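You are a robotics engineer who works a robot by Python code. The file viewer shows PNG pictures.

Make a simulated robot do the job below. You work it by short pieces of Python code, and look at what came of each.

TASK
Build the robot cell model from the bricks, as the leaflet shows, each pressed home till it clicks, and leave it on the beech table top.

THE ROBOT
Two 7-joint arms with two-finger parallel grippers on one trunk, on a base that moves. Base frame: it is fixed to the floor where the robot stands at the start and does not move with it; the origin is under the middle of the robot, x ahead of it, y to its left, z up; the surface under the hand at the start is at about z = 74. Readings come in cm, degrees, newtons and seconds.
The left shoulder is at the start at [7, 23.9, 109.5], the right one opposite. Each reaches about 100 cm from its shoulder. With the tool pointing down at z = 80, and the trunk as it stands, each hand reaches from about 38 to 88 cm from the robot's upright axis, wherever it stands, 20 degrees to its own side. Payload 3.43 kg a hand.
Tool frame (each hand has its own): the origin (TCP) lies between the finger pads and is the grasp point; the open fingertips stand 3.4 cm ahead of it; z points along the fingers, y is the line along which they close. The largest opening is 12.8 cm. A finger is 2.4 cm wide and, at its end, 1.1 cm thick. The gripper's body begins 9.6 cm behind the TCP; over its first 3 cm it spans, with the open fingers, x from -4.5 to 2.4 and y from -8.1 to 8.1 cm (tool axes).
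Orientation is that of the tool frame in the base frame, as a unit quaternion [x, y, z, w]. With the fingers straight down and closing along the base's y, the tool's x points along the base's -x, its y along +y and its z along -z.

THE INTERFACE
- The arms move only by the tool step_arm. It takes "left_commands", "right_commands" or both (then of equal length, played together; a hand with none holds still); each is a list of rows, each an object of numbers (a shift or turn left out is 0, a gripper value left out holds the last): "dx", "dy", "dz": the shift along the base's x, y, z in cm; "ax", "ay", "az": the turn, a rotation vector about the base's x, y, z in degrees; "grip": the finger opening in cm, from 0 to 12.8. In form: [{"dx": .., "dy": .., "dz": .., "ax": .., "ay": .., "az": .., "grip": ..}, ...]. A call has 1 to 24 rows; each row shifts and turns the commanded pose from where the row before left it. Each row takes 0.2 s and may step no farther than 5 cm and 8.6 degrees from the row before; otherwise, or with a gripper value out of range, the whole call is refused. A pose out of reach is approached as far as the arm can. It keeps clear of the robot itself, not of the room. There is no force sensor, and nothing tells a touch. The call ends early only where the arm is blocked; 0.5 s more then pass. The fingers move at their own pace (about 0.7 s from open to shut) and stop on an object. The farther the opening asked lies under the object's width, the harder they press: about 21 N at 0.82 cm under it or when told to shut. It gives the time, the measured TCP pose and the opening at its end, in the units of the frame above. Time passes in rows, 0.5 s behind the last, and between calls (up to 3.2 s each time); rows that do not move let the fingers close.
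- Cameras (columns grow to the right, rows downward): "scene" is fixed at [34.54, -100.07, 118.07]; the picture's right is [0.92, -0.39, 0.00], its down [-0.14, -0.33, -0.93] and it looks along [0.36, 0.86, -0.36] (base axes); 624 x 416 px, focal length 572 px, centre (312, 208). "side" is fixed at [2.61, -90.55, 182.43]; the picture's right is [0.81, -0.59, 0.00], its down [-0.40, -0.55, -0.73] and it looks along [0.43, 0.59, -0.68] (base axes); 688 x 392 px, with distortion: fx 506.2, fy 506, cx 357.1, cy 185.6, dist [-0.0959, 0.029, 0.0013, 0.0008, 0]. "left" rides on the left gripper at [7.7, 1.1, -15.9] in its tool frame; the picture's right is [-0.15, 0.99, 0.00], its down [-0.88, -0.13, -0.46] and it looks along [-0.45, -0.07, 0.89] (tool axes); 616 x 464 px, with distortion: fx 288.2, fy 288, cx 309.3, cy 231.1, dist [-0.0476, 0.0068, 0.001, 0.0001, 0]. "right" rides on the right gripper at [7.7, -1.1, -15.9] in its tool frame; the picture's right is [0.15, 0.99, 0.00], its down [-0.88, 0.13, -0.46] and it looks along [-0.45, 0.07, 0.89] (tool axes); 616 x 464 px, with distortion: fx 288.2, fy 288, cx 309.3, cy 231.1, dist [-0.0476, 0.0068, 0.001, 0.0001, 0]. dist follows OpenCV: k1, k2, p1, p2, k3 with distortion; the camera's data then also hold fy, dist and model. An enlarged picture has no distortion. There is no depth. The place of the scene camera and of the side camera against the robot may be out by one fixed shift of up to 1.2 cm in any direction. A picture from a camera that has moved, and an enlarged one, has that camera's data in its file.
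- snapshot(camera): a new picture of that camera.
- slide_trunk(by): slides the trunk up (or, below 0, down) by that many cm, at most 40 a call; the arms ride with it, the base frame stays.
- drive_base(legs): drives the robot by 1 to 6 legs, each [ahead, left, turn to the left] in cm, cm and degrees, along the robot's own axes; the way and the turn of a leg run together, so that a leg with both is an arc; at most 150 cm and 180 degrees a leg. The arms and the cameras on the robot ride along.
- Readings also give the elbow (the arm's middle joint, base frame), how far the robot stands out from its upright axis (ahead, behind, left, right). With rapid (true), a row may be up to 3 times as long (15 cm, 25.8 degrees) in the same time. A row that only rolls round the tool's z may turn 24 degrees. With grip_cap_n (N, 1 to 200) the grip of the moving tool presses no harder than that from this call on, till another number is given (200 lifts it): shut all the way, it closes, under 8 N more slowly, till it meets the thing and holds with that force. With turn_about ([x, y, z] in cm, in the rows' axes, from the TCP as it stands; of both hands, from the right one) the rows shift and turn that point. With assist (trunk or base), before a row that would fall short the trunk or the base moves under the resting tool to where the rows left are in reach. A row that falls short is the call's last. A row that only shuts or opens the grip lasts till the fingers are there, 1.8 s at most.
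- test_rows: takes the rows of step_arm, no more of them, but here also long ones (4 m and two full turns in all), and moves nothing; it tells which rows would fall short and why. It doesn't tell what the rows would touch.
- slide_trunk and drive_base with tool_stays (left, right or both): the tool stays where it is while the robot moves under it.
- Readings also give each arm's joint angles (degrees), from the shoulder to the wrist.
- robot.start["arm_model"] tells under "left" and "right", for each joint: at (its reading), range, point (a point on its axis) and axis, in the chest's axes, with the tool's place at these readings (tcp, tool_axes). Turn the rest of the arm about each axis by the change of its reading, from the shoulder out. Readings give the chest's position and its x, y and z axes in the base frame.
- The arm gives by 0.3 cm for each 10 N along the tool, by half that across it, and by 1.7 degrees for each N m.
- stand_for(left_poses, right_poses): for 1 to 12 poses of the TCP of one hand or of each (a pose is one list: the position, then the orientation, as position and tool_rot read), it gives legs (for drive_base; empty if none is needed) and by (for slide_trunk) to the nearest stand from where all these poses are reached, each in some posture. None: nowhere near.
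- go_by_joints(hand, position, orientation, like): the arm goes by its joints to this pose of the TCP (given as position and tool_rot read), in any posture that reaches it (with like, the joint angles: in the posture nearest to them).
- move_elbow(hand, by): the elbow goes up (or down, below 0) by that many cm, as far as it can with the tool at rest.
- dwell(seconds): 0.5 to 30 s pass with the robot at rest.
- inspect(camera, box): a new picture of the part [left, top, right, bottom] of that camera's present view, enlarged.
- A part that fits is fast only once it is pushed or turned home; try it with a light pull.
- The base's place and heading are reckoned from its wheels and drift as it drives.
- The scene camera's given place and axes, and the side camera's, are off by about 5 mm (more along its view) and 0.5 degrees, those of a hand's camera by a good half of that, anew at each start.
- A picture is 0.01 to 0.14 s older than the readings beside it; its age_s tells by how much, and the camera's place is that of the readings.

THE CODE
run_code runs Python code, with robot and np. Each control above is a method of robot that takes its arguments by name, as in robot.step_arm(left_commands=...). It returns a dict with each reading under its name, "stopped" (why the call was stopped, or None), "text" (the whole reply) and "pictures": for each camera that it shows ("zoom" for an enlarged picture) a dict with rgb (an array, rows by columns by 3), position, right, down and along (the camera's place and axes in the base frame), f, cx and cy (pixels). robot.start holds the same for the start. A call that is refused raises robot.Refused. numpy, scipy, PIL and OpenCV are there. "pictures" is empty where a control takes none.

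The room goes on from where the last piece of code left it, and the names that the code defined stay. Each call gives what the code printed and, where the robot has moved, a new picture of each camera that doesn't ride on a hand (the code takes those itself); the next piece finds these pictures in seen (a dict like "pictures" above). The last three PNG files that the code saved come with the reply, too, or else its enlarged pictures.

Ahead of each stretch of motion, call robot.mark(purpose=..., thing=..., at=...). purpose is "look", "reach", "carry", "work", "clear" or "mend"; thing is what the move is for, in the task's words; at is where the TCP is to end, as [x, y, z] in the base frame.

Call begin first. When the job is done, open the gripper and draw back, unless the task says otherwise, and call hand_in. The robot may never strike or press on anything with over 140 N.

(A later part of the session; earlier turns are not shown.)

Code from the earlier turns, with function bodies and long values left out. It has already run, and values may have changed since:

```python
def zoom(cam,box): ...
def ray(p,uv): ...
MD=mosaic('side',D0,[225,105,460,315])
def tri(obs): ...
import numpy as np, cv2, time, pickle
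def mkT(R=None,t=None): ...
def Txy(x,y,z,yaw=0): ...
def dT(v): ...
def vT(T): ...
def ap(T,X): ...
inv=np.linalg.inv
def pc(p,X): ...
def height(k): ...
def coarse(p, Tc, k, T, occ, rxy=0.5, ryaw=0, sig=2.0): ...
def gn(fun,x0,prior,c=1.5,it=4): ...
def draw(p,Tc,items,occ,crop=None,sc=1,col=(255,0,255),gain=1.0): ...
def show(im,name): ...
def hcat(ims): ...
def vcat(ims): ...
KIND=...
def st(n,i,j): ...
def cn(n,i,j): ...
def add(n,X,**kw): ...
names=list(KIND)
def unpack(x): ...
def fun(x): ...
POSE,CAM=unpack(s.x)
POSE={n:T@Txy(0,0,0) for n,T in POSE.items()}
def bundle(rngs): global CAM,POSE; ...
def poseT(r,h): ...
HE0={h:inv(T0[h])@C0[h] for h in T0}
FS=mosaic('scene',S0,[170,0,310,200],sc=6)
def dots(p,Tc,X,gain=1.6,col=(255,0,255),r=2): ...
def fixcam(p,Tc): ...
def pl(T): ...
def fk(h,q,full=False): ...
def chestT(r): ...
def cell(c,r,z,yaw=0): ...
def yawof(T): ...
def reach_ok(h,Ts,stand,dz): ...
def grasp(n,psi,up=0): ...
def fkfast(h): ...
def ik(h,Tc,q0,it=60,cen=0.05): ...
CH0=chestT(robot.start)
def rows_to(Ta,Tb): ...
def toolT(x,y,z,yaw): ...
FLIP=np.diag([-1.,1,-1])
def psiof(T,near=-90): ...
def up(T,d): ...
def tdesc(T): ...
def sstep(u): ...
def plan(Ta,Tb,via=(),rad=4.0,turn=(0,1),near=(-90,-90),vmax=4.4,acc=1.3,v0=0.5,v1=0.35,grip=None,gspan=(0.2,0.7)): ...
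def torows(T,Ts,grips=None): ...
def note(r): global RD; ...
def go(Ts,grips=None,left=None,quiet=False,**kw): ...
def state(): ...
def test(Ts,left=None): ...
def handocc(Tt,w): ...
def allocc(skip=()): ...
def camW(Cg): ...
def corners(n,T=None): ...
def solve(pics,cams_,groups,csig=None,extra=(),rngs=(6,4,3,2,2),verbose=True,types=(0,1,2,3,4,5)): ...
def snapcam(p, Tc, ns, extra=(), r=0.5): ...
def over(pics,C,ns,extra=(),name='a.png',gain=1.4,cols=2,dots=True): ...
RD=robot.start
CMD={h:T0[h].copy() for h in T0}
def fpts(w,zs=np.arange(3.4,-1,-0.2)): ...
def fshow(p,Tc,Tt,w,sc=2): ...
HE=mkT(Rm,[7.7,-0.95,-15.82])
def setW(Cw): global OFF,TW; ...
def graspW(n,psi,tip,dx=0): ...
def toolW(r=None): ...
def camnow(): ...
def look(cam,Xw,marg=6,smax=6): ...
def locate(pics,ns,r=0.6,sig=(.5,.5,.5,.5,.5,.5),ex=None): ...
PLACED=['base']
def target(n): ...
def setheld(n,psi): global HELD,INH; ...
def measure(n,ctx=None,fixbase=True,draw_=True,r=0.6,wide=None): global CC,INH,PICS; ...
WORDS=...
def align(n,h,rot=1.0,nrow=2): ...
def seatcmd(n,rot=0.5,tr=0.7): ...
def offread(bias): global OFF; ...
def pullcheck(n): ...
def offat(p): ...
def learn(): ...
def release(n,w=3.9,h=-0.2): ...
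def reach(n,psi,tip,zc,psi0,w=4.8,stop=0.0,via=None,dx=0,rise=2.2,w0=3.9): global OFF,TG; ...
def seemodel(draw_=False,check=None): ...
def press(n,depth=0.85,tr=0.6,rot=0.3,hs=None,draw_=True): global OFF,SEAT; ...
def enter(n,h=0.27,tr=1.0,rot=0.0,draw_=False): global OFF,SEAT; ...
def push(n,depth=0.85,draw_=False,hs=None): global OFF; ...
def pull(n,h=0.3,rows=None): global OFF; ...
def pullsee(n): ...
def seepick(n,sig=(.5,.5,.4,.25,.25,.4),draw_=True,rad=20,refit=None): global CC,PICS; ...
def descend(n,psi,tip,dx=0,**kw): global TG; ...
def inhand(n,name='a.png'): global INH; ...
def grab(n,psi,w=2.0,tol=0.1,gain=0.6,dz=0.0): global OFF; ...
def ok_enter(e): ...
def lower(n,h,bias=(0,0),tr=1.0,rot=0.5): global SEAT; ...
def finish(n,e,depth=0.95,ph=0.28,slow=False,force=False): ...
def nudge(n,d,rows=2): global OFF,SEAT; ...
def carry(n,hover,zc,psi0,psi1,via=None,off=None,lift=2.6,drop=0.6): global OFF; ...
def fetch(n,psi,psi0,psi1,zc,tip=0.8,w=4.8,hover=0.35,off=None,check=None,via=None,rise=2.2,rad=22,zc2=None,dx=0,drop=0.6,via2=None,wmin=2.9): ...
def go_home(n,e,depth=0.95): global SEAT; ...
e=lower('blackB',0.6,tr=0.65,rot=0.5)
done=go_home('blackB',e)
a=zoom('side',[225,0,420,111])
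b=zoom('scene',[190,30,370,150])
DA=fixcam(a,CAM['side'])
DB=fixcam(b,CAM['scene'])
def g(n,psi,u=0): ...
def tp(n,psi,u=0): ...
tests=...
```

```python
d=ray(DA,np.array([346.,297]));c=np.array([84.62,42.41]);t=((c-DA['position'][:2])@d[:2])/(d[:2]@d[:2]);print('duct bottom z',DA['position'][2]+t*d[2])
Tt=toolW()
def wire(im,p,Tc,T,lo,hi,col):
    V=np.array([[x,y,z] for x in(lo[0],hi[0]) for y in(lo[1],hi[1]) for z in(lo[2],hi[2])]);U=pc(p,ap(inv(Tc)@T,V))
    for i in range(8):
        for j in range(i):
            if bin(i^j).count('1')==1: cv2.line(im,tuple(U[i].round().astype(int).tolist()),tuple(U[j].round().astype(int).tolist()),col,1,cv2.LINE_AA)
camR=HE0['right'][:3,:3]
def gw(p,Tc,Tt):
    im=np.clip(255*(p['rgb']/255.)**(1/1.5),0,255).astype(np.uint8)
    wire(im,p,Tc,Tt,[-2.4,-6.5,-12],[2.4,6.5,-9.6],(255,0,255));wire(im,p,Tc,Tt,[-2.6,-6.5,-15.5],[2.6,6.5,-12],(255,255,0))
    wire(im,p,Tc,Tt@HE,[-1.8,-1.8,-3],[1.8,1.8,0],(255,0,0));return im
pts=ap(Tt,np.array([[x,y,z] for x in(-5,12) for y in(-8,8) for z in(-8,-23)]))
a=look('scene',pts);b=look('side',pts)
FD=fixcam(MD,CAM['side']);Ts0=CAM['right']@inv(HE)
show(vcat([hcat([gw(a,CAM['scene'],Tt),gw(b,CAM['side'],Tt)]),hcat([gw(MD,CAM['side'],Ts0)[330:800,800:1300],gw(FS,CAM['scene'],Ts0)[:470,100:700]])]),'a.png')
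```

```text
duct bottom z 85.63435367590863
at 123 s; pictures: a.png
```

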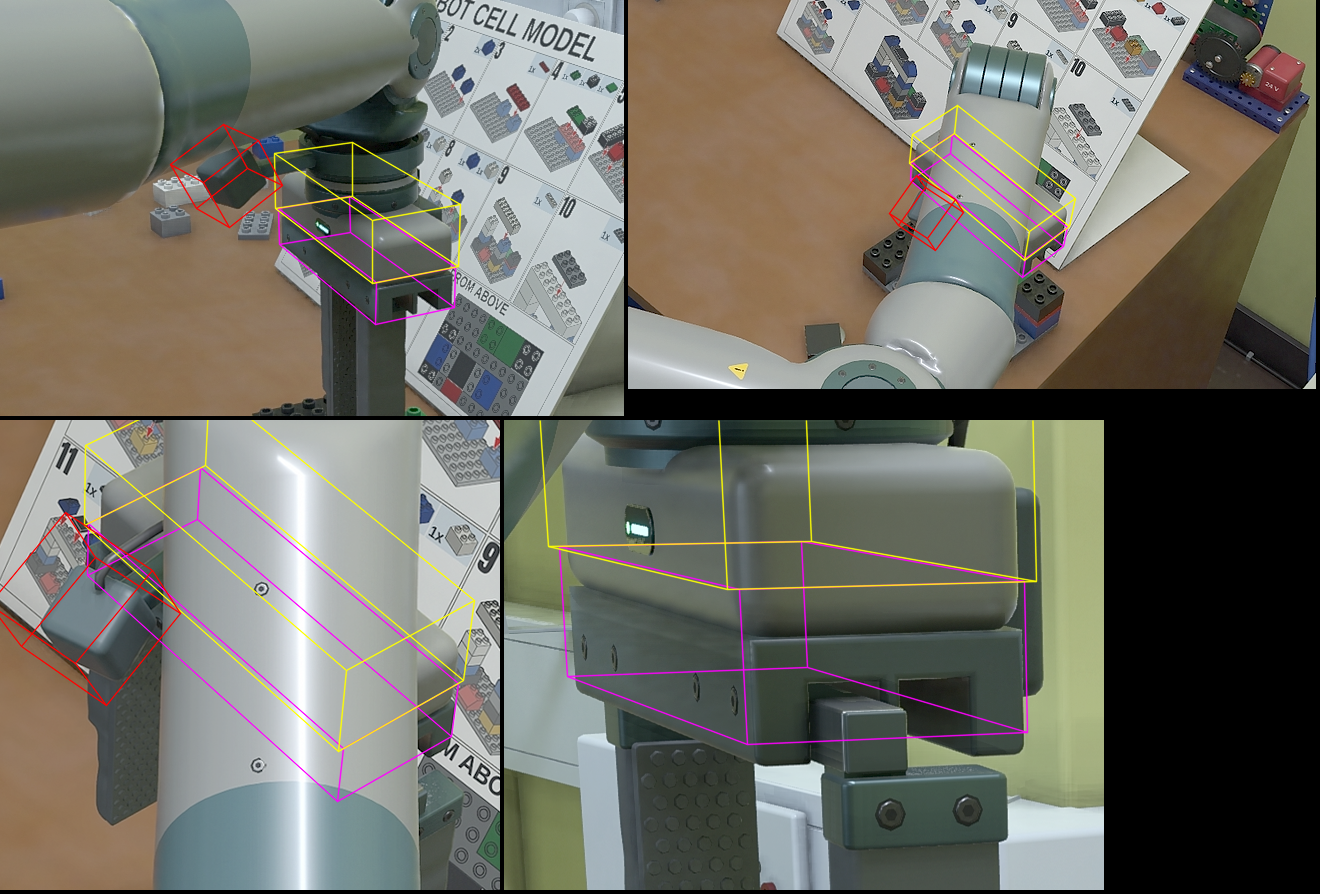

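```python
release('blackB',w=3.9,h=-0.05)
Ta=CMD['right'];Tb=toolT(58.5,-39.0,88.5,-5)
go(plan(Ta,Tb,via=[Ta[:3,3]+[0,0,5.5]],rad=2.5,turn=(3,0.1),near=(0,0)),grips=None)
robot.mark(purpose='reach',thing='blue 2x2 brick at the far end of the table',at=[83.8,28.1,78.3])
RB=RD
r=robot.drive_base(legs=[[-3.9,17.4,0],[0,0,40]],tool_stays='left');note(r);print(r['text'])
```

```text
t 124.7 xyz 58.220 -38.810 88.740 psi -5.04 tilt -0.33 0.36 | meas-cmd [-0.28  0.19  0.24] [-0.36 -0.33 -0.04] w 3.86 q [  91   60  -87  103  -89   94 -132]
clock: 134.5
left_position: [42.81, 50.8, 103.96]
left_tool_rot: [-0.204, 0.979, -0.001, -0.002]
left_width: 12.79
left_joint angles: [105.0, 11.9, -82.6, 89.2, -75.2, 100.4, -115.1]
left_elbow: [15.64, 70.25, 121.16]
right_position: [65.97, 22.69, 88.82]
right_tool_rot: [-0.286, 0.958, -0.001, 0.002]
right_width: 3.86
right_joint angles: [91.1, 60.1, -86.7, 103.6, -88.9, 94.0, -131.4]
right_elbow: [57.82, -9.98, 110.26]
trunk travel left (down, up): [-57.5, 36.5]
robot x, y, heading: [-3.65, 17.18, 38.4]
stands out: [63.7, 29.9, 36.2, 67.2]
chest position: [-3.45, 17.31, 109.48]
chest axes: [[0.7849, 0.6196, -0.0043], [-0.6196, 0.7849, 0.0017], [0.0044, 0.0014, 1.0]]
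at 134 s; pictures: scene, side
```

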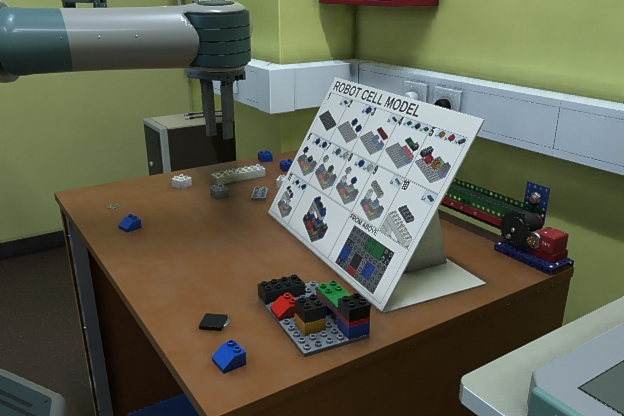

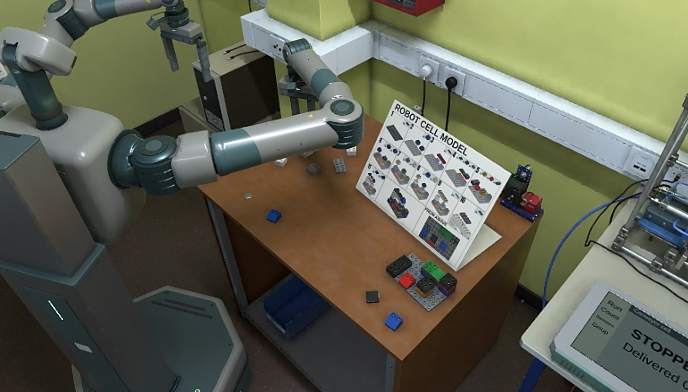

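```python
def baseT(r): x,y,h=r['robot x, y, heading'];return Txy(x,y,0,h)
CMD['right']=baseT(RD)@inv(baseT(RB))@CMD['right'];CMD['left']=poseT(RD,'left');state()
OFF=Txy(0.2,-0.16,-0.2)
pw=look('right',np.vstack([corners(m) for m in('whiteA','grey','white8','greyP','whiteB','blueS1')]),marg=25);pb=look('right',np.vstack([corners(m) for m in('white8','grey')]),marg=15)
far=['whiteA','grey','white8','greyP','whiteB','blueS1','blueC','blueD']
Cw=camnow();ex=handocc(toolW(),RD['right_width']+.1)
d=snapcam(pw,Cw,far,ex,r=2.5);print(d);Cw=Txy(*(-d))@Cw
over([pw,pb],dict(right=Cw),names,handocc(Cw@inv(HE),4))
```

```text
t 134.5 xyz 65.970 22.690 88.820 psi 33.24 tilt -0.25 0.04 | meas-cmd [ 0.06 -0.24  0.32] [-0.04 -0.25 -0.06] w 3.86 q [  91   60  -87  104  -89   94 -131]
[-0.156 -0.469  0.   ]
at 134 s; pictures: a.png
```

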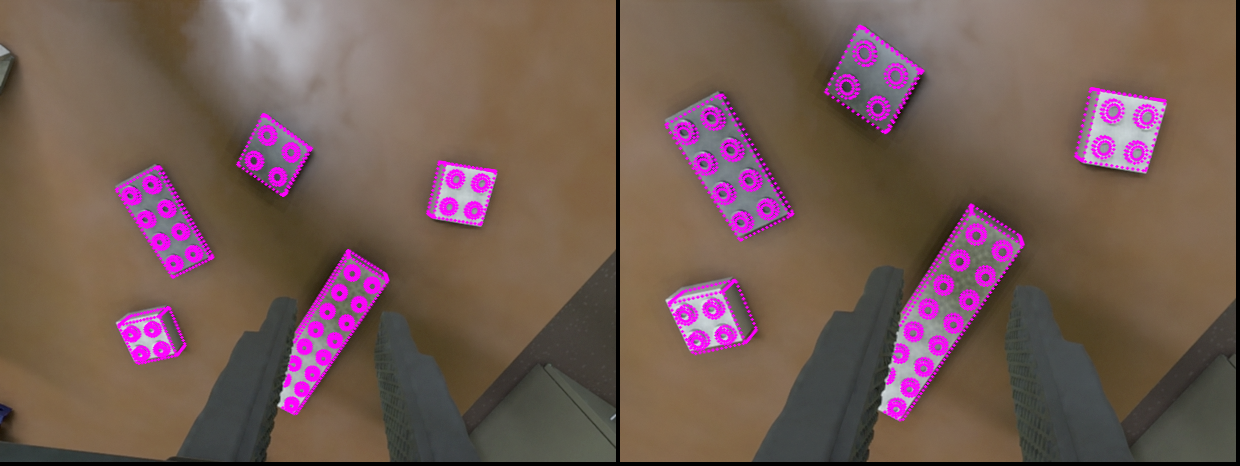

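```python
C=solve([pw,pb],dict(scene=CAM['scene'],right=Cw),[(far,np.eye(4),None)],csig=np.array([.5,.5,.5,1,1,2]),extra=handocc(Cw@inv(HE),4),rngs=(8,6,4,3,2,2))
setW(C['right'])
yawd=vT(OFF)[5]-0.2
AW=Txy(*(CMD['right'][:2,3]-[0.15,-0.05]),0)@Txy(0,0,0,yawd)@Txy(*(-TW[:2,3]),0);print('AW',vT(AW), 'at model',ap(AW,[60.5,-35,80])-[60.5,-35,80])
OFFS=[(TW[:2,3].copy(),np.array([0.15,-0.05,CMD['right'][2,3]-TW[2,3]]))]
def learn(): OFFS.append((TW[:2,3].copy(),CMD['right'][:3,3]-(AW@TW)[:3,3]))
# gripper points for clearance checks
def boxpts(lo,hi,n=5): return np.array([[x,y,z] for x in np.linspace(lo[0],hi[0],n) for y in np.linspace(lo[1],hi[1],n+4) for z in np.linspace(lo[2],hi[2],n)])
ring=lambda r,z:np.array([[r*np.cos(a),r*np.sin(a),z] for a in np.linspace(0,6.283,24)])
def grippts(w):
    P=[boxpts([-2.6,-6.6,-15],[2.6,6.6,-9.2]),boxpts([-4.6,-3.5,-15],[-2,3.5,-9.6]),ap(HE,boxpts([-1.6,-1.6,-2.8],[1.6,1.6,0.1])),boxpts([2,-2,-20],[9,1,-17]),ring(4.3,-16),ring(4.5,-19),ring(5.5,-21),ring(6,-24)]
    for s in(-1,1): P+=[boxpts([-1.2,s*w/2,-.6],[1.2,s*(w/2+1.1),3.4],4),boxpts([-1.4,s*w/2,-9.5],[1.4,s*(w/2+1.7),-.6],4)]
    return np.vstack(P)
dc=np.array([84.62,42.41]);u1=np.array([-7.785,46.3]);u1/=np.linalg.norm(u1);u2=np.array([u1[1],-u1[0]])
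L0_=np.array([71.8,-40.35,74.05]);la=np.array([-2.4,41.65,0]);LW=np.linalg.norm(la);la/=LW;lb=np.array([86.88,-39.44,100.44])-L0_;LH=np.linalg.norm(lb);lb/=LH;ln=np.cross(la,lb)
def clear(TWs,w,held=None,skip=()):
    P=grippts(w)
    if held: k=KIND[held];P=np.vstack([P,ap(INH,boxpts([-k[1]*.8,-k[2]*.8,0],[k[1]*.8,k[2]*.8,height(k)]))])
    out=dict(duct=99,leaf=99,parts=(99,''))
    Tf=[]
    for a,b in zip(TWs[:-1],TWs[1:]): Tf+=[a,mkT(a[:3,:3],(a[:3,3]+b[:3,3])/2)]
    for T in Tf+[TWs[-1]]:
        X=ap(T,P);a=(X[:,:2]-dc)@u1;b=(X[:,:2]-dc)@u2
        out['duct']=min(out['duct'],np.linalg.norm(np.c_[np.maximum(-a,0),np.maximum(-b,0),np.maximum(np.maximum(85.6-X[:,2],X[:,2]-96.9),0)],axis=1).min())
        Y=X-L0_;a=Y@la;b=Y@lb;c=Y@ln
        out['leaf']=min(out['leaf'],np.linalg.norm(np.c_[a-np.clip(a,0,LW),b-np.clip(b,0,LH),c],axis=1).min())
        for m in names:
            if m==held or m in skip or np.linalg.norm(POSE[m][:2,3]-T[:2,3])>20: continue
            k=KIND[m];Z=ap(inv(POSE[m]),X);dd=np.linalg.norm(np.maximum(np.c_[np.abs(Z[:,0])-k[1]*.8,np.abs(Z[:,1])-k[2]*.8,Z[:,2]-height(k)-(0 if k[0]=='tile' else .43)],0),axis=1).min()
            if dd<out['parts'][0]: out['parts']=(round(float(dd),2),m)
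    out['duct']=round(float(out['duct']),2);out['leaf']=round(float(out['leaf']),2);return out
def graspW(n,psi,tip,dx=0,lean=0):
    T=POSE[n];k=round((psi-yawof(T))/90)*90
    return T@Txy(0,0,0,k)@mkT(FLIP,[-dx,0,tip])@dT(np.r_[0,0,0,0,lean,0])@Txy(0,0,-3.4)
print(tdesc(graspW('blueC',-3,.8)),clear([graspW('blueC',-3,.8)],4.8,skip=['blueC']))
for lean in(0,10,-10): print(lean,tdesc(graspW('blueD',-92,.85,lean=lean)),clear([up(graspW('blueD',-92,.85,lean=lean),h) for h in(6,3,0)],4.6,skip=['blueD']))
```

```text
fit [ 0.128 -0.017  0.109 -0.015  0.05  -0.756] ['right 1566/2008 med 0.34', 'right 1698/2008 med 0.26']
  tool in W xyz 65.810 23.671 88.596 psi 34.00 tilt -0.21 0.21 | cmd-W [ 0.098 -0.744 -0.096] [ 0.21  0.21 -0.7 ] | read-W [ 0.16 -0.98  0.22]
AW [-0.414  0.34   0.     0.     0.    -0.898] at model [-0.97  -0.603  0.   ]
xyz 83.797 28.138 78.248 psi -3.06 tilt -0.00 -0.00 {'duct': 7.7, 'leaf': 19.71, 'parts': (4.65, 'blueD')}
0 xyz 81.262 37.996 78.298 psi -91.81 tilt -0.00 -0.00 {'duct': 1.18, 'leaf': 30.03, 'parts': (6.96, 'blueC')}
10 xyz 81.243 37.406 78.247 psi -91.81 tilt -0.31 -9.94 {'duct': 2.02, 'leaf': 25.35, 'parts': (6.48, 'blueC')}
-10 xyz 81.281 38.587 78.247 psi -91.81 tilt 0.31 9.94 {'duct': 0.0, 'leaf': 33.69, 'parts': (6.98, 'blueC')}
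at 134 s; pictures: none, as the robot has not moved
```

```python
def guard(Ts,O,w,held=None,skip=(),lim=1.0):
    t=test(Ts);c=clear([inv(O)@T for T in Ts],w,held,skip);print('  rows',len(Ts),c)
    if 'every row' not in t: print(t);raise RuntimeError('reach')
    if c['duct']<lim or c['leaf']<lim or c['parts'][0]<0.2: raise RuntimeError('clearance')
def reach(n,psi,tip,zc,psi0,w=4.8,stop=0.0,via=None,dx=0,rise=2.2,lean=0,free=False,skip=()):
    global OFF,TG
    TG=graspW(n,psi,tip,dx,lean);O=Txy(*offat(TG[:3,3]))@AW;Tb=O@up(TG,stop);Ta=CMD['right'];a=Ta[:3,3];b=Tb[:3,3]
    za=max(zc,a[2]+rise+2);zb=TG[2,3]+6
    if free: v=[np.r_[b[:2],max(zb,a[2]-2)]];rad=[(9,v[0][2]-TG[2,3]-2.2)];t0=0.01
    else:
        v=[np.r_[a[:2],za]]+([np.r_[q,0.5*(za+zb)] for q in via] if via else [])+[np.r_[b[:2],zb]]
        rad=[(za-a[2]-rise,7)]+[14]*(len(v)-2)+[(7,zb-TG[2,3]-2.2)];t0=rise+1.0
    Ts=plan(Ta,Tb,via=v,rad=rad,turn=(t0,3.0-stop),near=(psi0,psi))
    guard(Ts[2:],O,w,skip=[n]+list(skip)+PLACED[-1:])
    robot.mark(purpose='reach',thing=WORDS[n],at=[float(v) for v in (O@TG)[:3,3]])
    N=len(Ts);go(Ts,grips=[None if i<N//3 else w for i in range(N)]);OFF=O
def carry(n,hover,zc,psi0,psi1,via=None,off=None,lift=2.6,drop=0.6,za=None,skip=()):
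    global OFF
    Tw=up(target(n),0.43+hover)@inv(INH);O=Txy(*off)@AW
    Tb=O@Tw;Ta=CMD['right'];a=Ta[:3,3];b=Tb[:3,3]
    za=za or a[2]+6;zb=max(zc,b[2]+drop+2.0);v=[np.r_[a[:2],za]]+([np.r_[q[:2],q[2] if len(q)>2 else 0.5*(za+zb)] for q in via] if via else [])+[np.r_[b[:2],zb]]
    rad=[(za-a[2]-1.0,7)]+[14]*(len(v)-2)+[(7,zb-b[2]-drop)]
    Ts=plan(Ta,Tb,via=v,rad=rad,turn=(lift,drop+1.0),near=(psi0,psi1),v1=0.2)
    guard(Ts,O,3.1,held=n,skip=skip)
    robot.mark(purpose='carry',thing=WORDS[n],at=[float(v) for v in (O@target(n)@inv(INH))[:3,3]])
    go(Ts);OFF=O
reach('blueC',-3,0.85,84,33,free=True)
seemodel(check='blackB');seepick('blueC',rad=24,refit=[.2,.2,.001,.001,.001,2])
```

```text
rows 7 {'duct': 7.7, 'leaf': 18.1, 'parts': (4.65, 'blueD')}
t 137.6 xyz 84.000 26.880 78.520 psi -4.01 tilt -0.23 0.12 | meas-cmd [ 0.04 -0.23  0.32] [-0.12 -0.23 -0.05] w 4.78 q [  83   42  -87   53  -94   85 -126]
  base moved [-0.056 -0.038  0.183] xyz 62.052 -37.283 74.048 yaw 2.95 tilt(nx,ny) -0.00 0.00
  fit [ 0.004 -0.001 -0.003  0.039  0.092 -0.07 ] ['scene 241/265 med 0.34', 'scene 237/265 med 0.34']
  fit [-0.008  0.023 -0.25  -0.164 -0.012  0.045] ['right 166/253 med 0.65', 'right 993/1180 med 0.33']
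  tool in W xyz 83.697 28.196 78.527 psi -3.11 tilt -0.16 -0.03 | cmd-W [ 0.266 -1.084 -0.325] [-0.02  0.16 -0.85] | read-W [ 0.3  -1.32 -0.01]
  fit [-0.002 -0.002 -0.     0.     0.     0.405] ['right 206/253 med 0.52', 'right 224/253 med 0.35', 'scene 90/113 med 0.30']
   blueC xyz 83.795 28.136 74.048 yaw -2.66 tilt(nx,ny) 0.00 -0.00
  used ['blueC', 'blueD', 'whiteB', 'white8', 'greyP'] | tool vs grasp (tool axes) [ 0.1   0.05 -0.23 -0.03 -0.16  0.05]
at 138 s; pictures: scene, side, a.png
```

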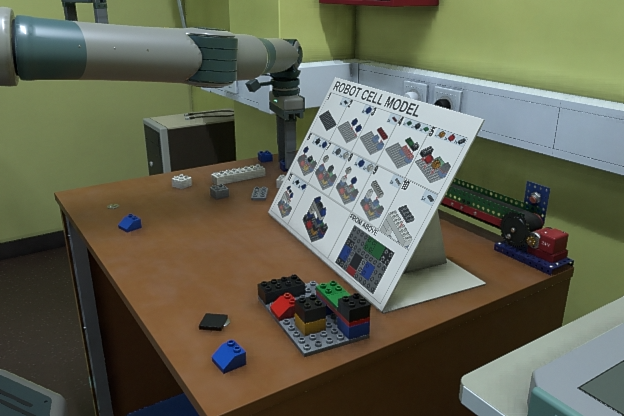

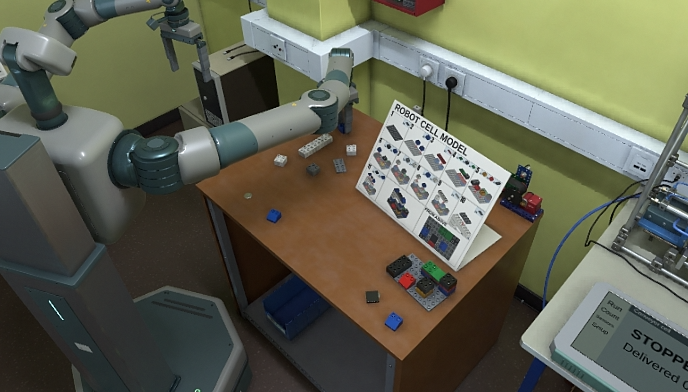

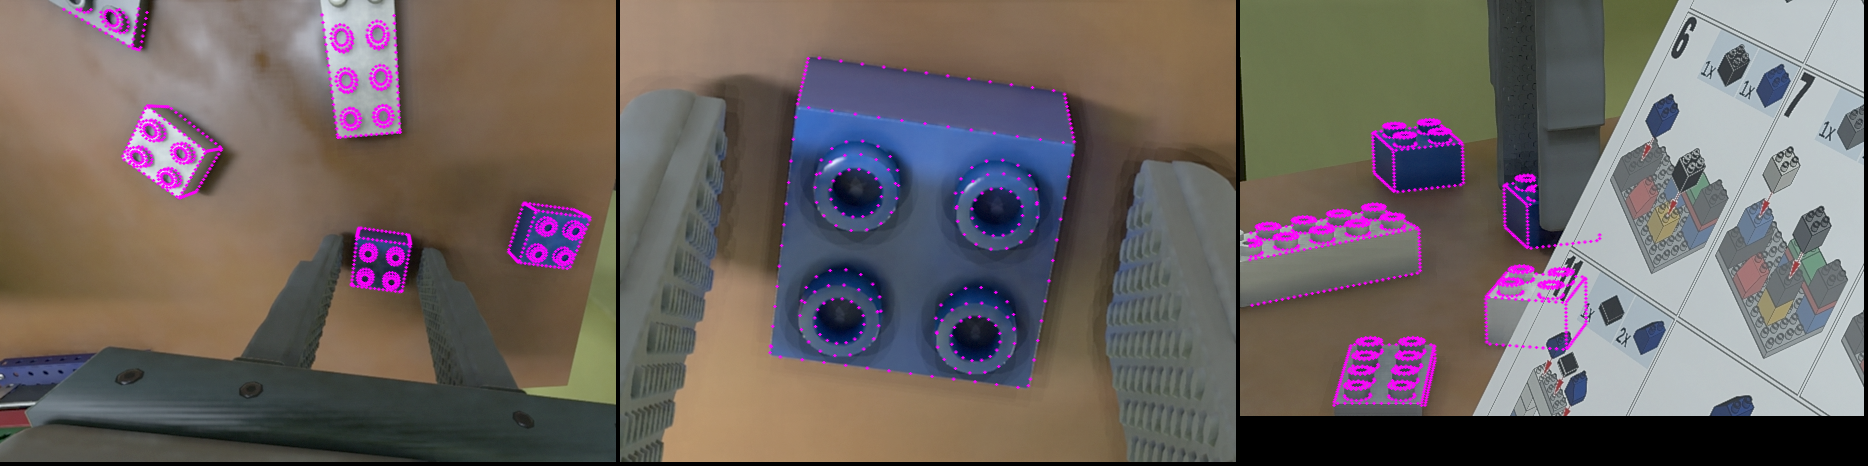

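```python
grab('blueC',-87,tol=0.15);inhand('blueC',name=None)
OFFP=np.array([0.15,-0.05,-0.2])
carry('blueC',0.6,85,-3,-87,via=[(65,5)],off=OFFP,drop=0.8)
e=measure('blueC',r=1.0)
```

```text
t 138.3 xyz 84.080 26.870 78.500 psi -4.01 tilt -0.23 0.01 | meas-cmd [ 0.06 -0.21  0.53] [-0.01 -0.23 -0.05] w 3.02 q [  83   41  -87   52  -94   85 -127]
  held blueC tool psi at target -87.0
  fit [ 0.021 -0.016 -0.067  0.139 -0.183  0.422] ['right 186/229 med 0.41']
  in hand [ 0.002 -0.032  4.302  0.103  0.301 -0.421] tips above bottom 0.90
  rows 20 {'duct': 7.73, 'leaf': 4.44, 'parts': (0.63, 'black4')}
t 142.8 xyz 59.400 -31.860 81.980 psi -88.54 tilt 0.16 0.49 | meas-cmd [ 0.01 -0.26  0.24] [-0.19  0.27 -0.18] w 3.02 q [ 87 119 -95 100 -90  82 -73]
  fit [-0.005 -0.004 -0.     0.    -0.     0.003] ['scene 2153/2526 med 0.38', 'scene 829/1048 med 0.43']
  base moved [ 0.003  0.003 -0.     0.    -0.     0.003]
  fit [ 0.061 -0.021  0.012 -0.158 -0.267  0.253] ['right 811/986 med 0.39', 'right 184/284 med 0.59']
  tool in W xyz 60.094 -31.040 81.916 psi -87.82 tilt -0.03 0.47 | cmd-W [-0.704 -0.56  -0.175] [ 0.18 -0.09 -0.55] | read-W [-0.69 -0.82  0.06]
  fit [ 0.004 -0.008 -0.02   0.081  0.027  0.12 ] ['right 150/229 med 0.47', 'scene 167/199 med 0.43']
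  part vs target (plate axes) [-0.063 -0.109  0.985 -0.092  0.125 -0.23 ]
at 143 s; pictures: scene, side, a.png
```

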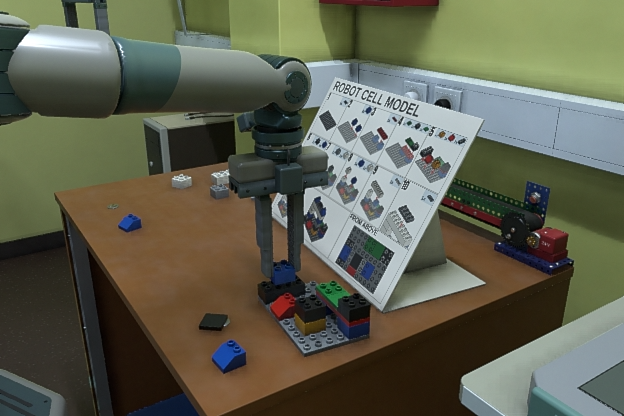

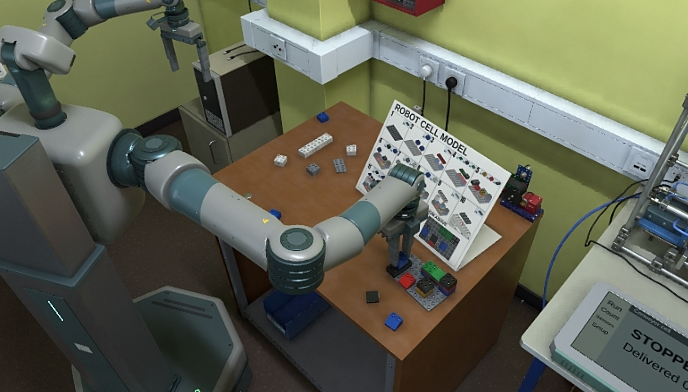

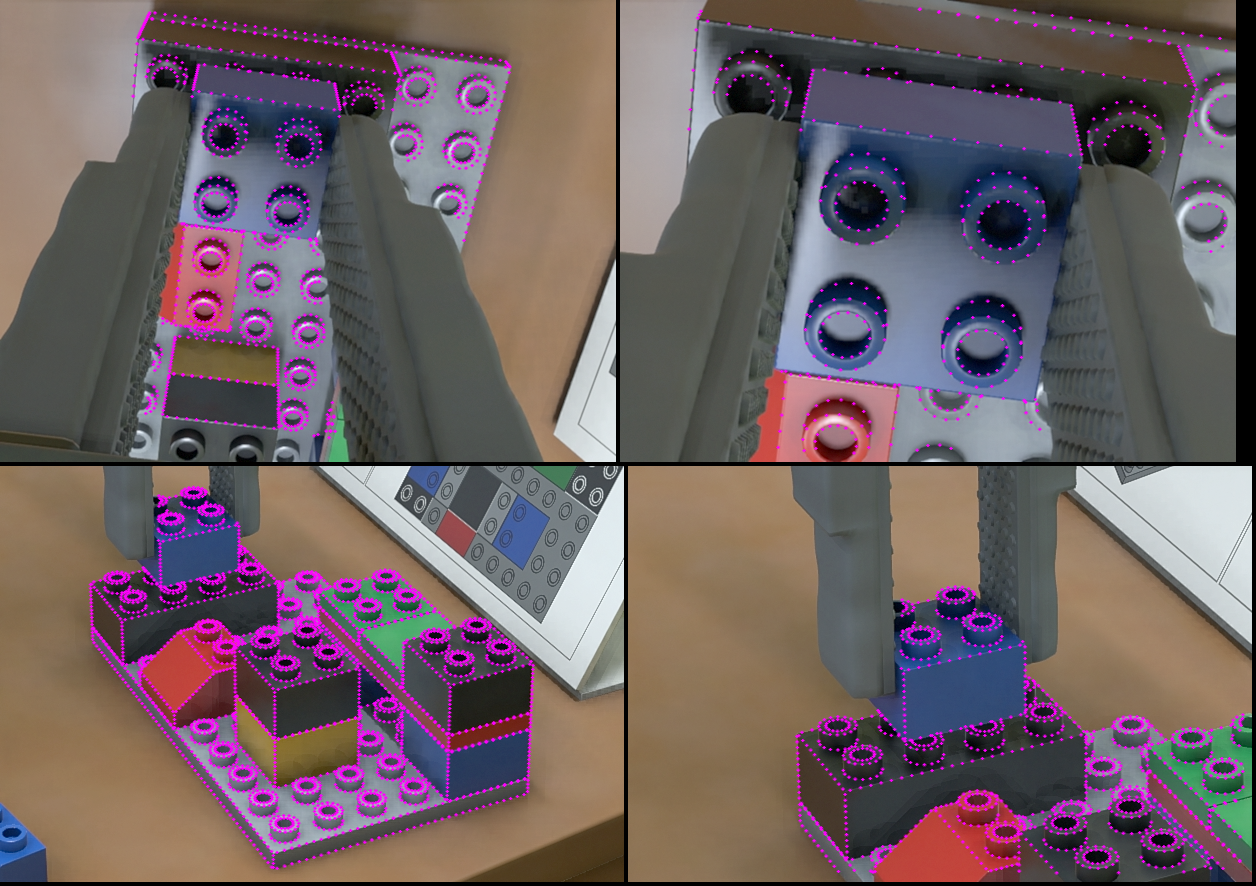

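```python
def finish(n,e,depth=0.95,ph=0.35,slow=False,force=False):
    if not (force or ok_enter(e)): print('NOT CENTRED');return False
    e=push(n,hs=((0.46,0.36,0.25) if slow else ())+(0.05,-0.35*depth,-0.7*depth,-depth))
    if abs(e[2])>0.04: print('NOT HOME');return False
    l,g=pull(n,ph,rows=(-0.3,ph));return l>0.06 and abs(g)<0.04
e=lower('blueC',0.6,tr=0.8,rot=0.5);learn();print(OFFS[-1])
done=go_home('blueC',e);print(done)
```

```text
t 143.8 xyz 59.400 -31.690 81.710 psi -88.54 tilt -0.01 0.49 | meas-cmd [-0.03 -0.18  0.35] [-0.24  0.17 -0.29] w 3.02 q [ 87 119 -96 100 -90  81 -72]
  fit [-0.001 -0.002 -0.     0.    -0.    -0.005] ['scene 2129/2453 med 0.37', 'scene 834/997 med 0.40']
  base moved [-0.001 -0.002 -0.     0.    -0.    -0.005]
  fit [ 0.002  0.012 -0.05   0.092 -0.119  0.057] ['right 754/899 med 0.40', 'right 206/272 med 0.49']
  tool in W xyz 60.096 -30.868 81.584 psi -87.81 tilt 0.01 0.35 | cmd-W [-0.662 -0.643 -0.228] [ 0.1  -0.19 -0.45] | read-W [-0.7  -0.82  0.13]
  fit [-0.003 -0.009 -0.021 -0.011 -0.004 -0.119] ['right 155/229 med 0.51', 'scene 170/199 med 0.28']
  part vs target (plate axes) [-0.057  0.064  0.631  0.023  0.151 -0.335]
  asked [ 0.044  0.089 -0.385] got [ 0.002  0.171 -0.332]
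(array([ 60.096, -30.868]), array([ 0.243, -0.045, -0.228]))
t 144.6 xyz 59.350 -31.730 81.380 psi -88.54 tilt 0.08 0.41 | meas-cmd [-0.13 -0.17  0.39] [-0.16  0.25 -0.29] w 3.02 q [ 87 119 -96  99 -90  81 -73]
  fit [-0.015 -0.022 -0.     0.    -0.     0.106] ['scene 2135/2425 med 0.37', 'scene 837/984 med 0.40']
  base moved [-0.02  -0.027 -0.     0.    -0.     0.106]
  fit [-0.021  0.008 -0.11  -0.071 -0.013  0.022] ['right 769/917 med 0.38', 'right 179/274 med 0.54']
  tool in W xyz 60.128 -30.942 81.322 psi -87.83 tilt -0.00 0.42 | cmd-W [-0.644 -0.617 -0.327] [ 0.17 -0.17 -0.42] | read-W [-0.78 -0.79  0.06]
  fit [-0.001  0.001  0.003  0.051 -0.051  0.088] ['right 149/229 med 0.47', 'scene 172/199 med 0.35']
  part vs target (plate axes) [ 0.002  0.014  0.373  0.003  0.091 -0.378]
  asked [ 0.05  -0.048 -0.361] got [ 0.031 -0.074 -0.262]
t 145.6 xyz 59.480 -31.750 81.040 psi -88.70 tilt -0.09 0.57 | meas-cmd [-0.   -0.19  1.27] [-0.32  0.08 -0.45] w 3.02 q [ 86 119 -97  99 -90  80 -73]
  fit [ 0.003  0.003 -0.     0.    -0.    -0.29 ] ['scene 2098/2400 med 0.36', 'scene 812/975 med 0.39']
  base moved [-0.054  0.043 -0.     0.    -0.    -0.29 ]
  fit [ 0.025 -0.025  0.05  -0.129 -0.146  0.326] ['right 762/904 med 0.38', 'right 194/251 med 0.37']
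  tool in W xyz 60.092 -30.884 80.939 psi -87.81 tilt -0.14 0.54 | cmd-W [-0.609 -0.675 -1.165] [ 0.29 -0.04 -0.44] | read-W [-0.61 -0.87  0.1 ]
  fit [ 0.001  0.     0.008 -0.092  0.119 -0.115] ['right 151/229 med 0.46', 'scene 176/200 med 0.38']
  part vs target (plate axes) [ 0.002  0.012 -0.002 -0.217  0.08  -0.182]
  slip [ 0.    0.    0.01 -0.09  0.12 -0.11]
t 146.7 xyz 59.250 -31.620 81.190 psi -88.54 tilt 0.16 0.49 | meas-cmd [-0.23 -0.06  0.12] [-0.24  0.33 -0.29] w 3.02 q [ 86 119 -96 100 -90  80 -73]
  fit [-0.002  0.001  0.011 -0.038 -0.02  -0.053] ['scene 173/198 med 0.34']
  PULL: model lifted under the part by 0.254, part above its seat 0.011 [-0.13  0.07  0.25  0.24  0.16  0.  ]
True
at 147 s; pictures: scene, side, a.png, b.png
```

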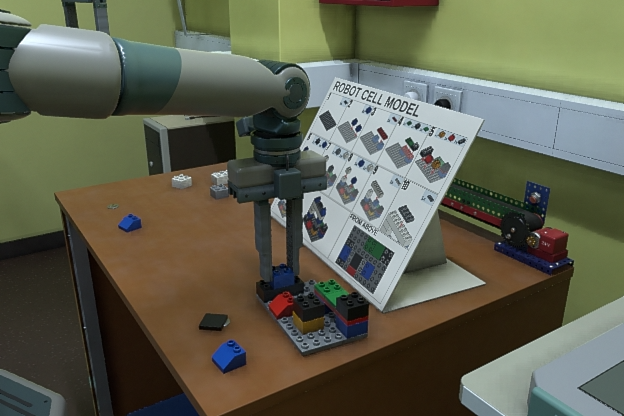

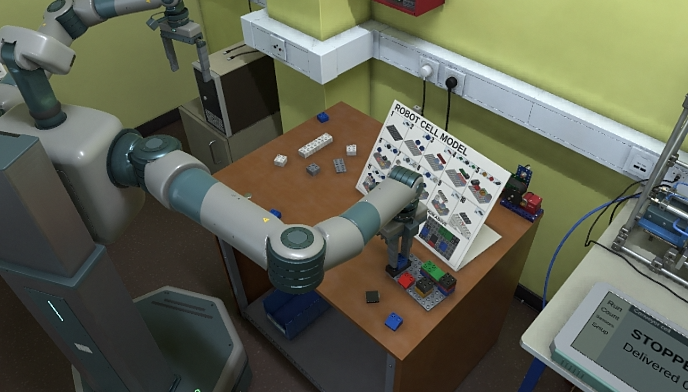

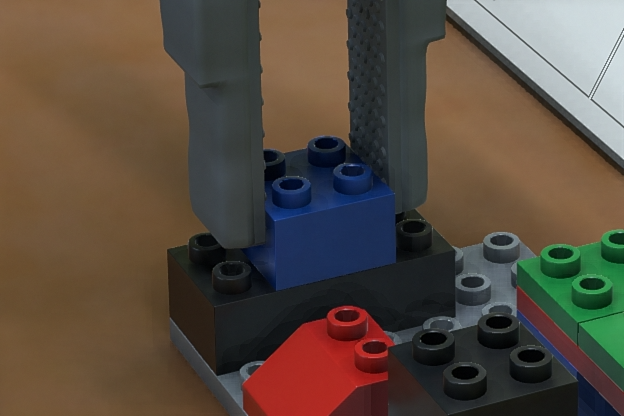

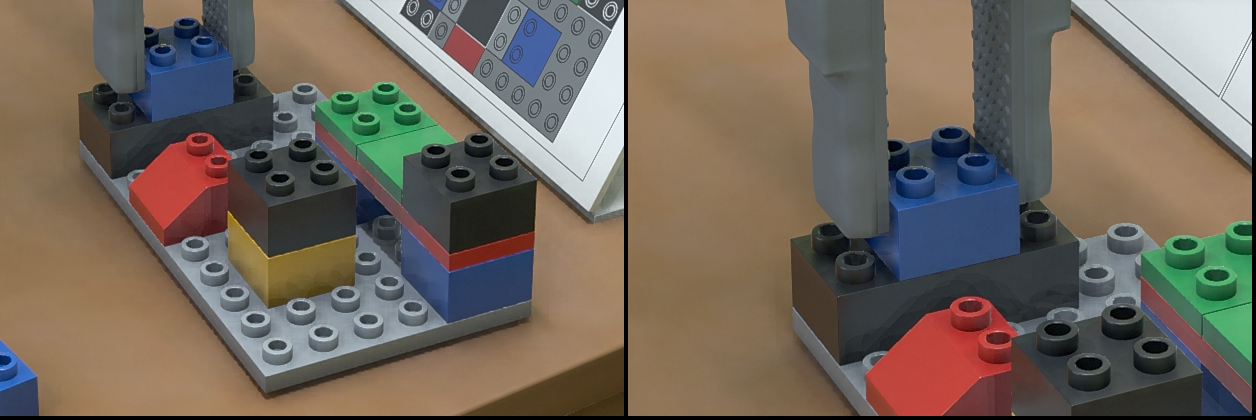

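```python
def fetch(n,psi,psi0,psi1,zc,tip=0.85,w=4.8,hover=0.35,off=None,check=None,via=None,rise=2.2,rad=22,zc2=None,dx=0,drop=0.8,via2=None,wmin=2.9):
    reach(n,psi,tip,zc,psi0,w=w,via=via,rise=rise,dx=dx)
    seemodel(check=check);seepick(n,rad=rad,draw_=False,refit=[.1,.1,.001,.001,.001,1.5])
    e=vT(inv(TG)@TW)
    if np.abs(e[:3]).max()>0.5 or np.abs(e[3:]).max()>2: print('PICK OFF');return None
    grab(n,psi1,tol=0.25,w=wmin-0.9);inhand(n,name=None)
    if not(RD['right_width']>wmin and abs(INH[2,3]-3.4-tip)<0.35): print('BAD HOLD');return None
    carry(n,hover,zc2 or zc,psi,psi1,off=OFFP if off is None else off,via=via2,drop=drop)
    return measure(n)
OFFP=np.array([0.22,-0.02,-0.22])
release('blueC',h=-0.1)
e=fetch('grey',-81.8,-87,-87,85.5,check='blueC',zc2=86.5)
```

```text
rows 14 {'duct': 27.74, 'leaf': 6.75, 'parts': (3.57, 'greyP')}
t 151.1 xyz 63.020 14.980 78.270 psi -82.78 tilt 0.37 0.59 | meas-cmd [-0.02 -0.13  0.08] [-0.59  0.37 -0.12] w 4.75 q [ 83  70 -92 112 -96  83 -16]
  base moved [-0.139 -0.016 -0.075] xyz 61.840 -37.292 74.048 yaw 2.69 tilt(nx,ny) -0.00 0.00
  fit [ 0.002 -0.001  0.002 -0.103 -0.045 -0.078] ['scene 250/264 med 0.34', 'scene 256/264 med 0.31']
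  fit [-0.017  0.01   0.141 -0.317 -0.51  -0.02 ] ['right 194/253 med 0.47', 'right 1557/1723 med 0.28']
  tool in W xyz 62.979 15.875 78.169 psi -81.98 tilt 0.35 0.44 | cmd-W [ 0.066 -0.765  0.02 ] [ 0.44 -0.36 -0.69] | read-W [ 0.04 -0.89  0.1 ]
  fit [-0.002  0.001  0.     0.     0.     0.264] ['right 205/253 med 0.36', 'right 220/253 med 0.27', 'scene 192/237 med 0.38']
   grey xyz 63.061 15.814 74.048 yaw 8.50 tilt(nx,ny) 0.00 -0.00
  used ['grey', 'whiteA', 'whiteB', 'white8', 'greyP'] | tool vs grasp (tool axes) [ 0.07 -0.07  0.13  0.41 -0.38  0.21]
t 151.7 xyz 63.050 14.940 78.340 psi -82.87 tilt 0.32 0.02 | meas-cmd [ 0.01 -0.17  0.15] [-0.02  0.32 -0.2 ] w 3.07 q [ 82  70 -92 113 -96  82 -16]
  held grey tool psi at target -87.3
  fit [ 0.001 -0.012  0.002 -0.407 -0.46  -0.551] ['right 181/232 med 0.35']
  in hand [-0.017 -0.028  4.103 -0.172 -0.026  0.551] tips above bottom 0.70
  rows 17 {'duct': 27.81, 'leaf': 7.44, 'parts': (0.38, 'blackB')}
t 156.0 xyz 59.660 -41.530 83.300 psi -87.73 tilt 0.48 0.50 | meas-cmd [ 0.07 -0.36  0.11] [-0.52  0.3  -0.08] w 3.07 q [ 89 120 -93  84 -90  87 -90]
  fit [ 0.013  0.017 -0.    -0.    -0.    -0.001] ['scene 1714/2011 med 0.38', 'scene 985/1272 med 0.45']
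  base moved [-0.001  0.004 -0.    -0.    -0.    -0.001]
  fit [ 0.025 -0.064  0.109 -0.137 -0.573 -0.129] ['right 1735/2322 med 0.53', 'right 131/188 med 0.50']
  tool in W xyz 60.491 -40.776 83.282 psi -86.90 tilt 0.70 0.23 | cmd-W [-0.897 -0.391 -0.091] [ 0.25 -0.53 -0.75] | read-W [-0.83 -0.75  0.02]
  fit [ 0.001 -0.008 -0.042  0.091 -0.311 -0.371] ['right 146/236 med 0.65', 'scene 165/192 med 0.54']
  part vs target (plate axes) [ 0.013 -0.261  0.61  -0.138  0.23  -0.513]
at 156 s; pictures: scene, side, a.png
```

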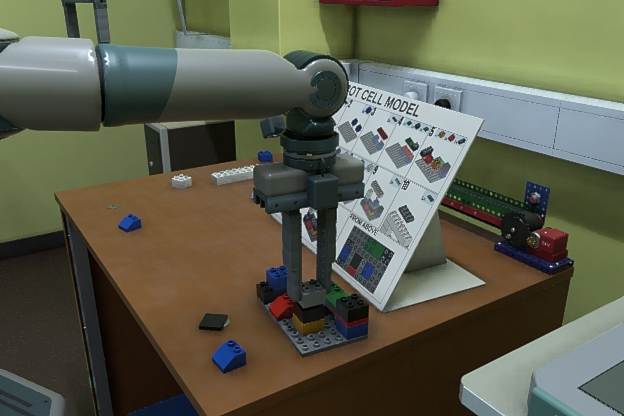

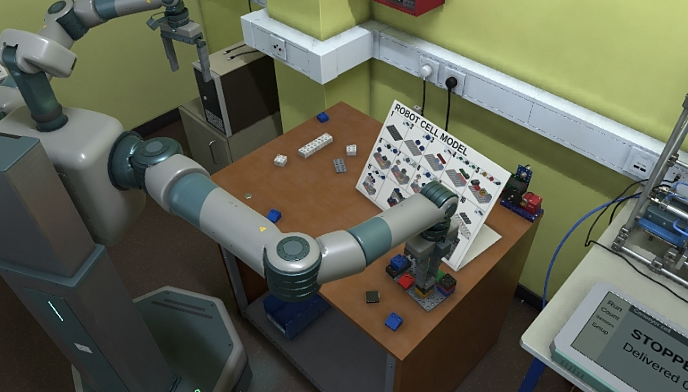

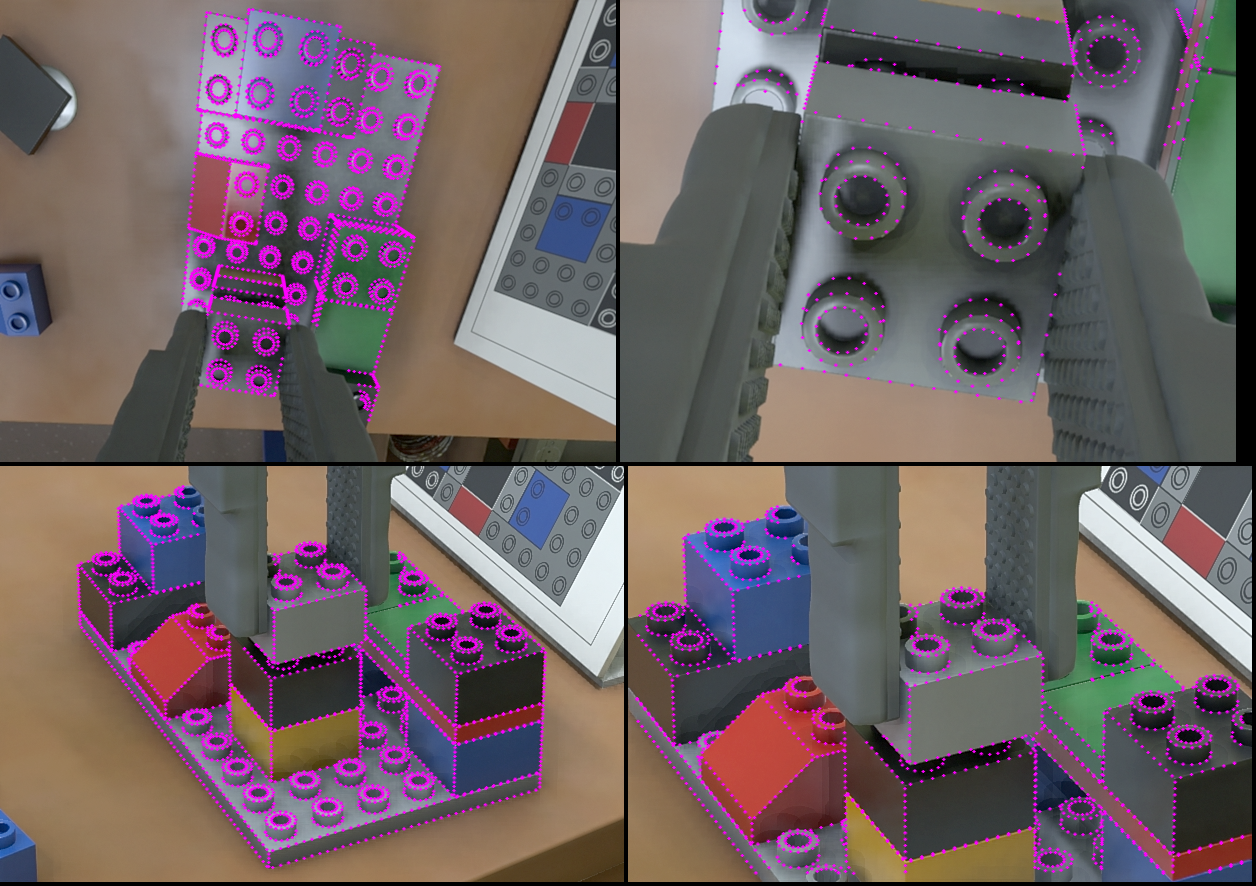

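```python
e=lower('grey',0.56,tr=0.55,rot=0.5);learn();print(OFFS[-1])
done=go_home('grey',e);print(done)
```

```text
t 156.7 xyz 59.860 -41.230 83.270 psi -87.73 tilt 0.48 0.50 | meas-cmd [ 0.28 -0.2   0.13] [-0.59  0.42 -0.33] w 3.07 q [ 89 120 -93  84 -90  87 -90]
  fit [ 0.015  0.013 -0.    -0.    -0.     0.001] ['scene 1719/1959 med 0.37', 'scene 999/1237 med 0.45']
  base moved [ 0.001  0.    -0.    -0.    -0.     0.001]
  fit [-0.023  0.022 -0.004 -0.152 -0.123  0.239] ['right 1724/2276 med 0.50', 'right 162/213 med 0.55']
  tool in W xyz 60.536 -40.507 83.241 psi -86.91 tilt 0.56 0.31 | cmd-W [-0.957 -0.519 -0.1  ] [ 0.4  -0.5  -0.49] | read-W [-0.68 -0.72  0.03]
  fit [-0.004  0.003  0.002  0.148  0.355  0.258] ['right 156/234 med 0.66', 'scene 167/190 med 0.41']
  part vs target (plate axes) [ 0.075  0.002  0.571 -0.072  0.447 -0.268]
  asked [-0.014  0.141 -0.049] got [ 0.045  0.269 -0.041]
(array([ 60.536, -40.507]), array([ 0.1  ,  0.084, -0.1  ]))
t 157.4 xyz 59.560 -41.160 83.110 psi -87.81 tilt 0.48 0.50 | meas-cmd [ 0.04 -0.13  0.27] [-0.59  0.42 -0.41] w 3.07 q [ 89 120 -93  85 -90  86 -90]
  fit [ 0.014  0.012 -0.    -0.    -0.    -0.001] ['scene 1688/1926 med 0.37', 'scene 981/1222 med 0.44']
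  base moved [-0.    -0.    -0.    -0.    -0.    -0.001]
  fit [-0.003  0.048 -0.149 -0.116  0.057  0.029] ['right 1734/2290 med 0.51', 'right 178/226 med 0.45']
  tool in W xyz 60.408 -40.409 83.091 psi -86.91 tilt 0.48 0.41 | cmd-W [-0.883 -0.618 -0.251] [ 0.5  -0.42 -0.49] | read-W [-0.85 -0.75  0.02]
  fit [ 0.014 -0.009 -0.014 -0.032 -0.197  0.163] ['right 151/231 med 0.49', 'scene 165/191 med 0.51']
  part vs target (plate axes) [-0.029  0.09   0.406 -0.209  0.168 -0.103]
  asked [-0.055 -0.    -0.302] got [-0.128  0.098 -0.151]
NOT CENTRED
False
at 157 s; pictures: scene, side, a.png
```

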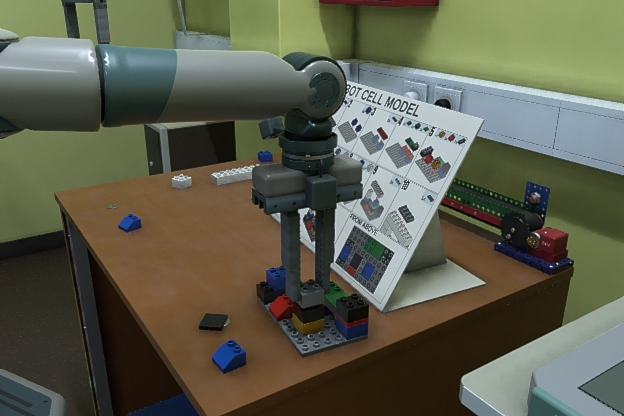

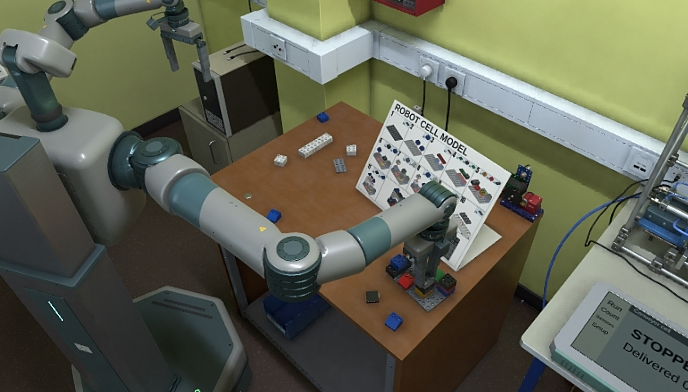

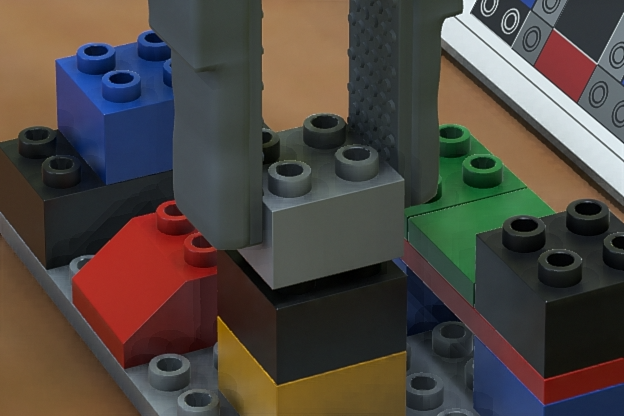

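```python
def recentre(n,e,lift=0.26,g=0.85):
    global OFF
    d=-POSE['base'][:3,:3]@np.r_[e[0],e[1]-0.012,0]*g;c0=CMD['right'].copy();w0=TW[:3,3].copy()
    go([up(c0,lift),Txy(d[0],d[1],lift)@c0]);OFF=Txy(0,0,0.15)@OFF
    e=measure(n,draw_=False);print('  asked',d,'got',TW[:3,3]-w0);show(hcat([PICS[1]['rgb'],PICS[3]['rgb']]),'a.png');return e
e=recentre('grey',e)
done=go_home('grey',e);print(done)
```

```text
t 158.2 xyz 59.490 -41.180 83.320 psi -87.73 tilt 0.48 0.50 | meas-cmd [ 0.03 -0.16  0.22] [-0.59  0.42 -0.33] w 3.07 q [ 89 120 -93  85 -90  87 -89]
  fit [ 0.011  0.011 -0.    -0.    -0.     0.003] ['scene 1706/1962 med 0.37', 'scene 976/1230 med 0.46']
  base moved [-0.001 -0.001 -0.    -0.    -0.     0.003]
  fit [-0.011  0.054 -0.056  0.1   -0.013 -0.055] ['right 1725/2285 med 0.51', 'right 168/224 med 0.41']
  tool in W xyz 60.418 -40.355 83.279 psi -86.87 tilt 0.53 0.32 | cmd-W [-0.957 -0.666 -0.179] [ 0.41 -0.47 -0.53] | read-W [-0.93 -0.82  0.04]
  fit [-0.003  0.007  0.013  0.071 -0.091 -0.067] ['right 138/233 med 0.72', 'scene 171/192 med 0.49']
  part vs target (plate axes) [-0.022  0.158  0.608 -0.044  0.129 -0.13 ]
  asked [-0.064  0.005 -0.   ] got [0.01  0.054 0.188]
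needs a look
False
at 158 s; pictures: scene, side, a.png
```

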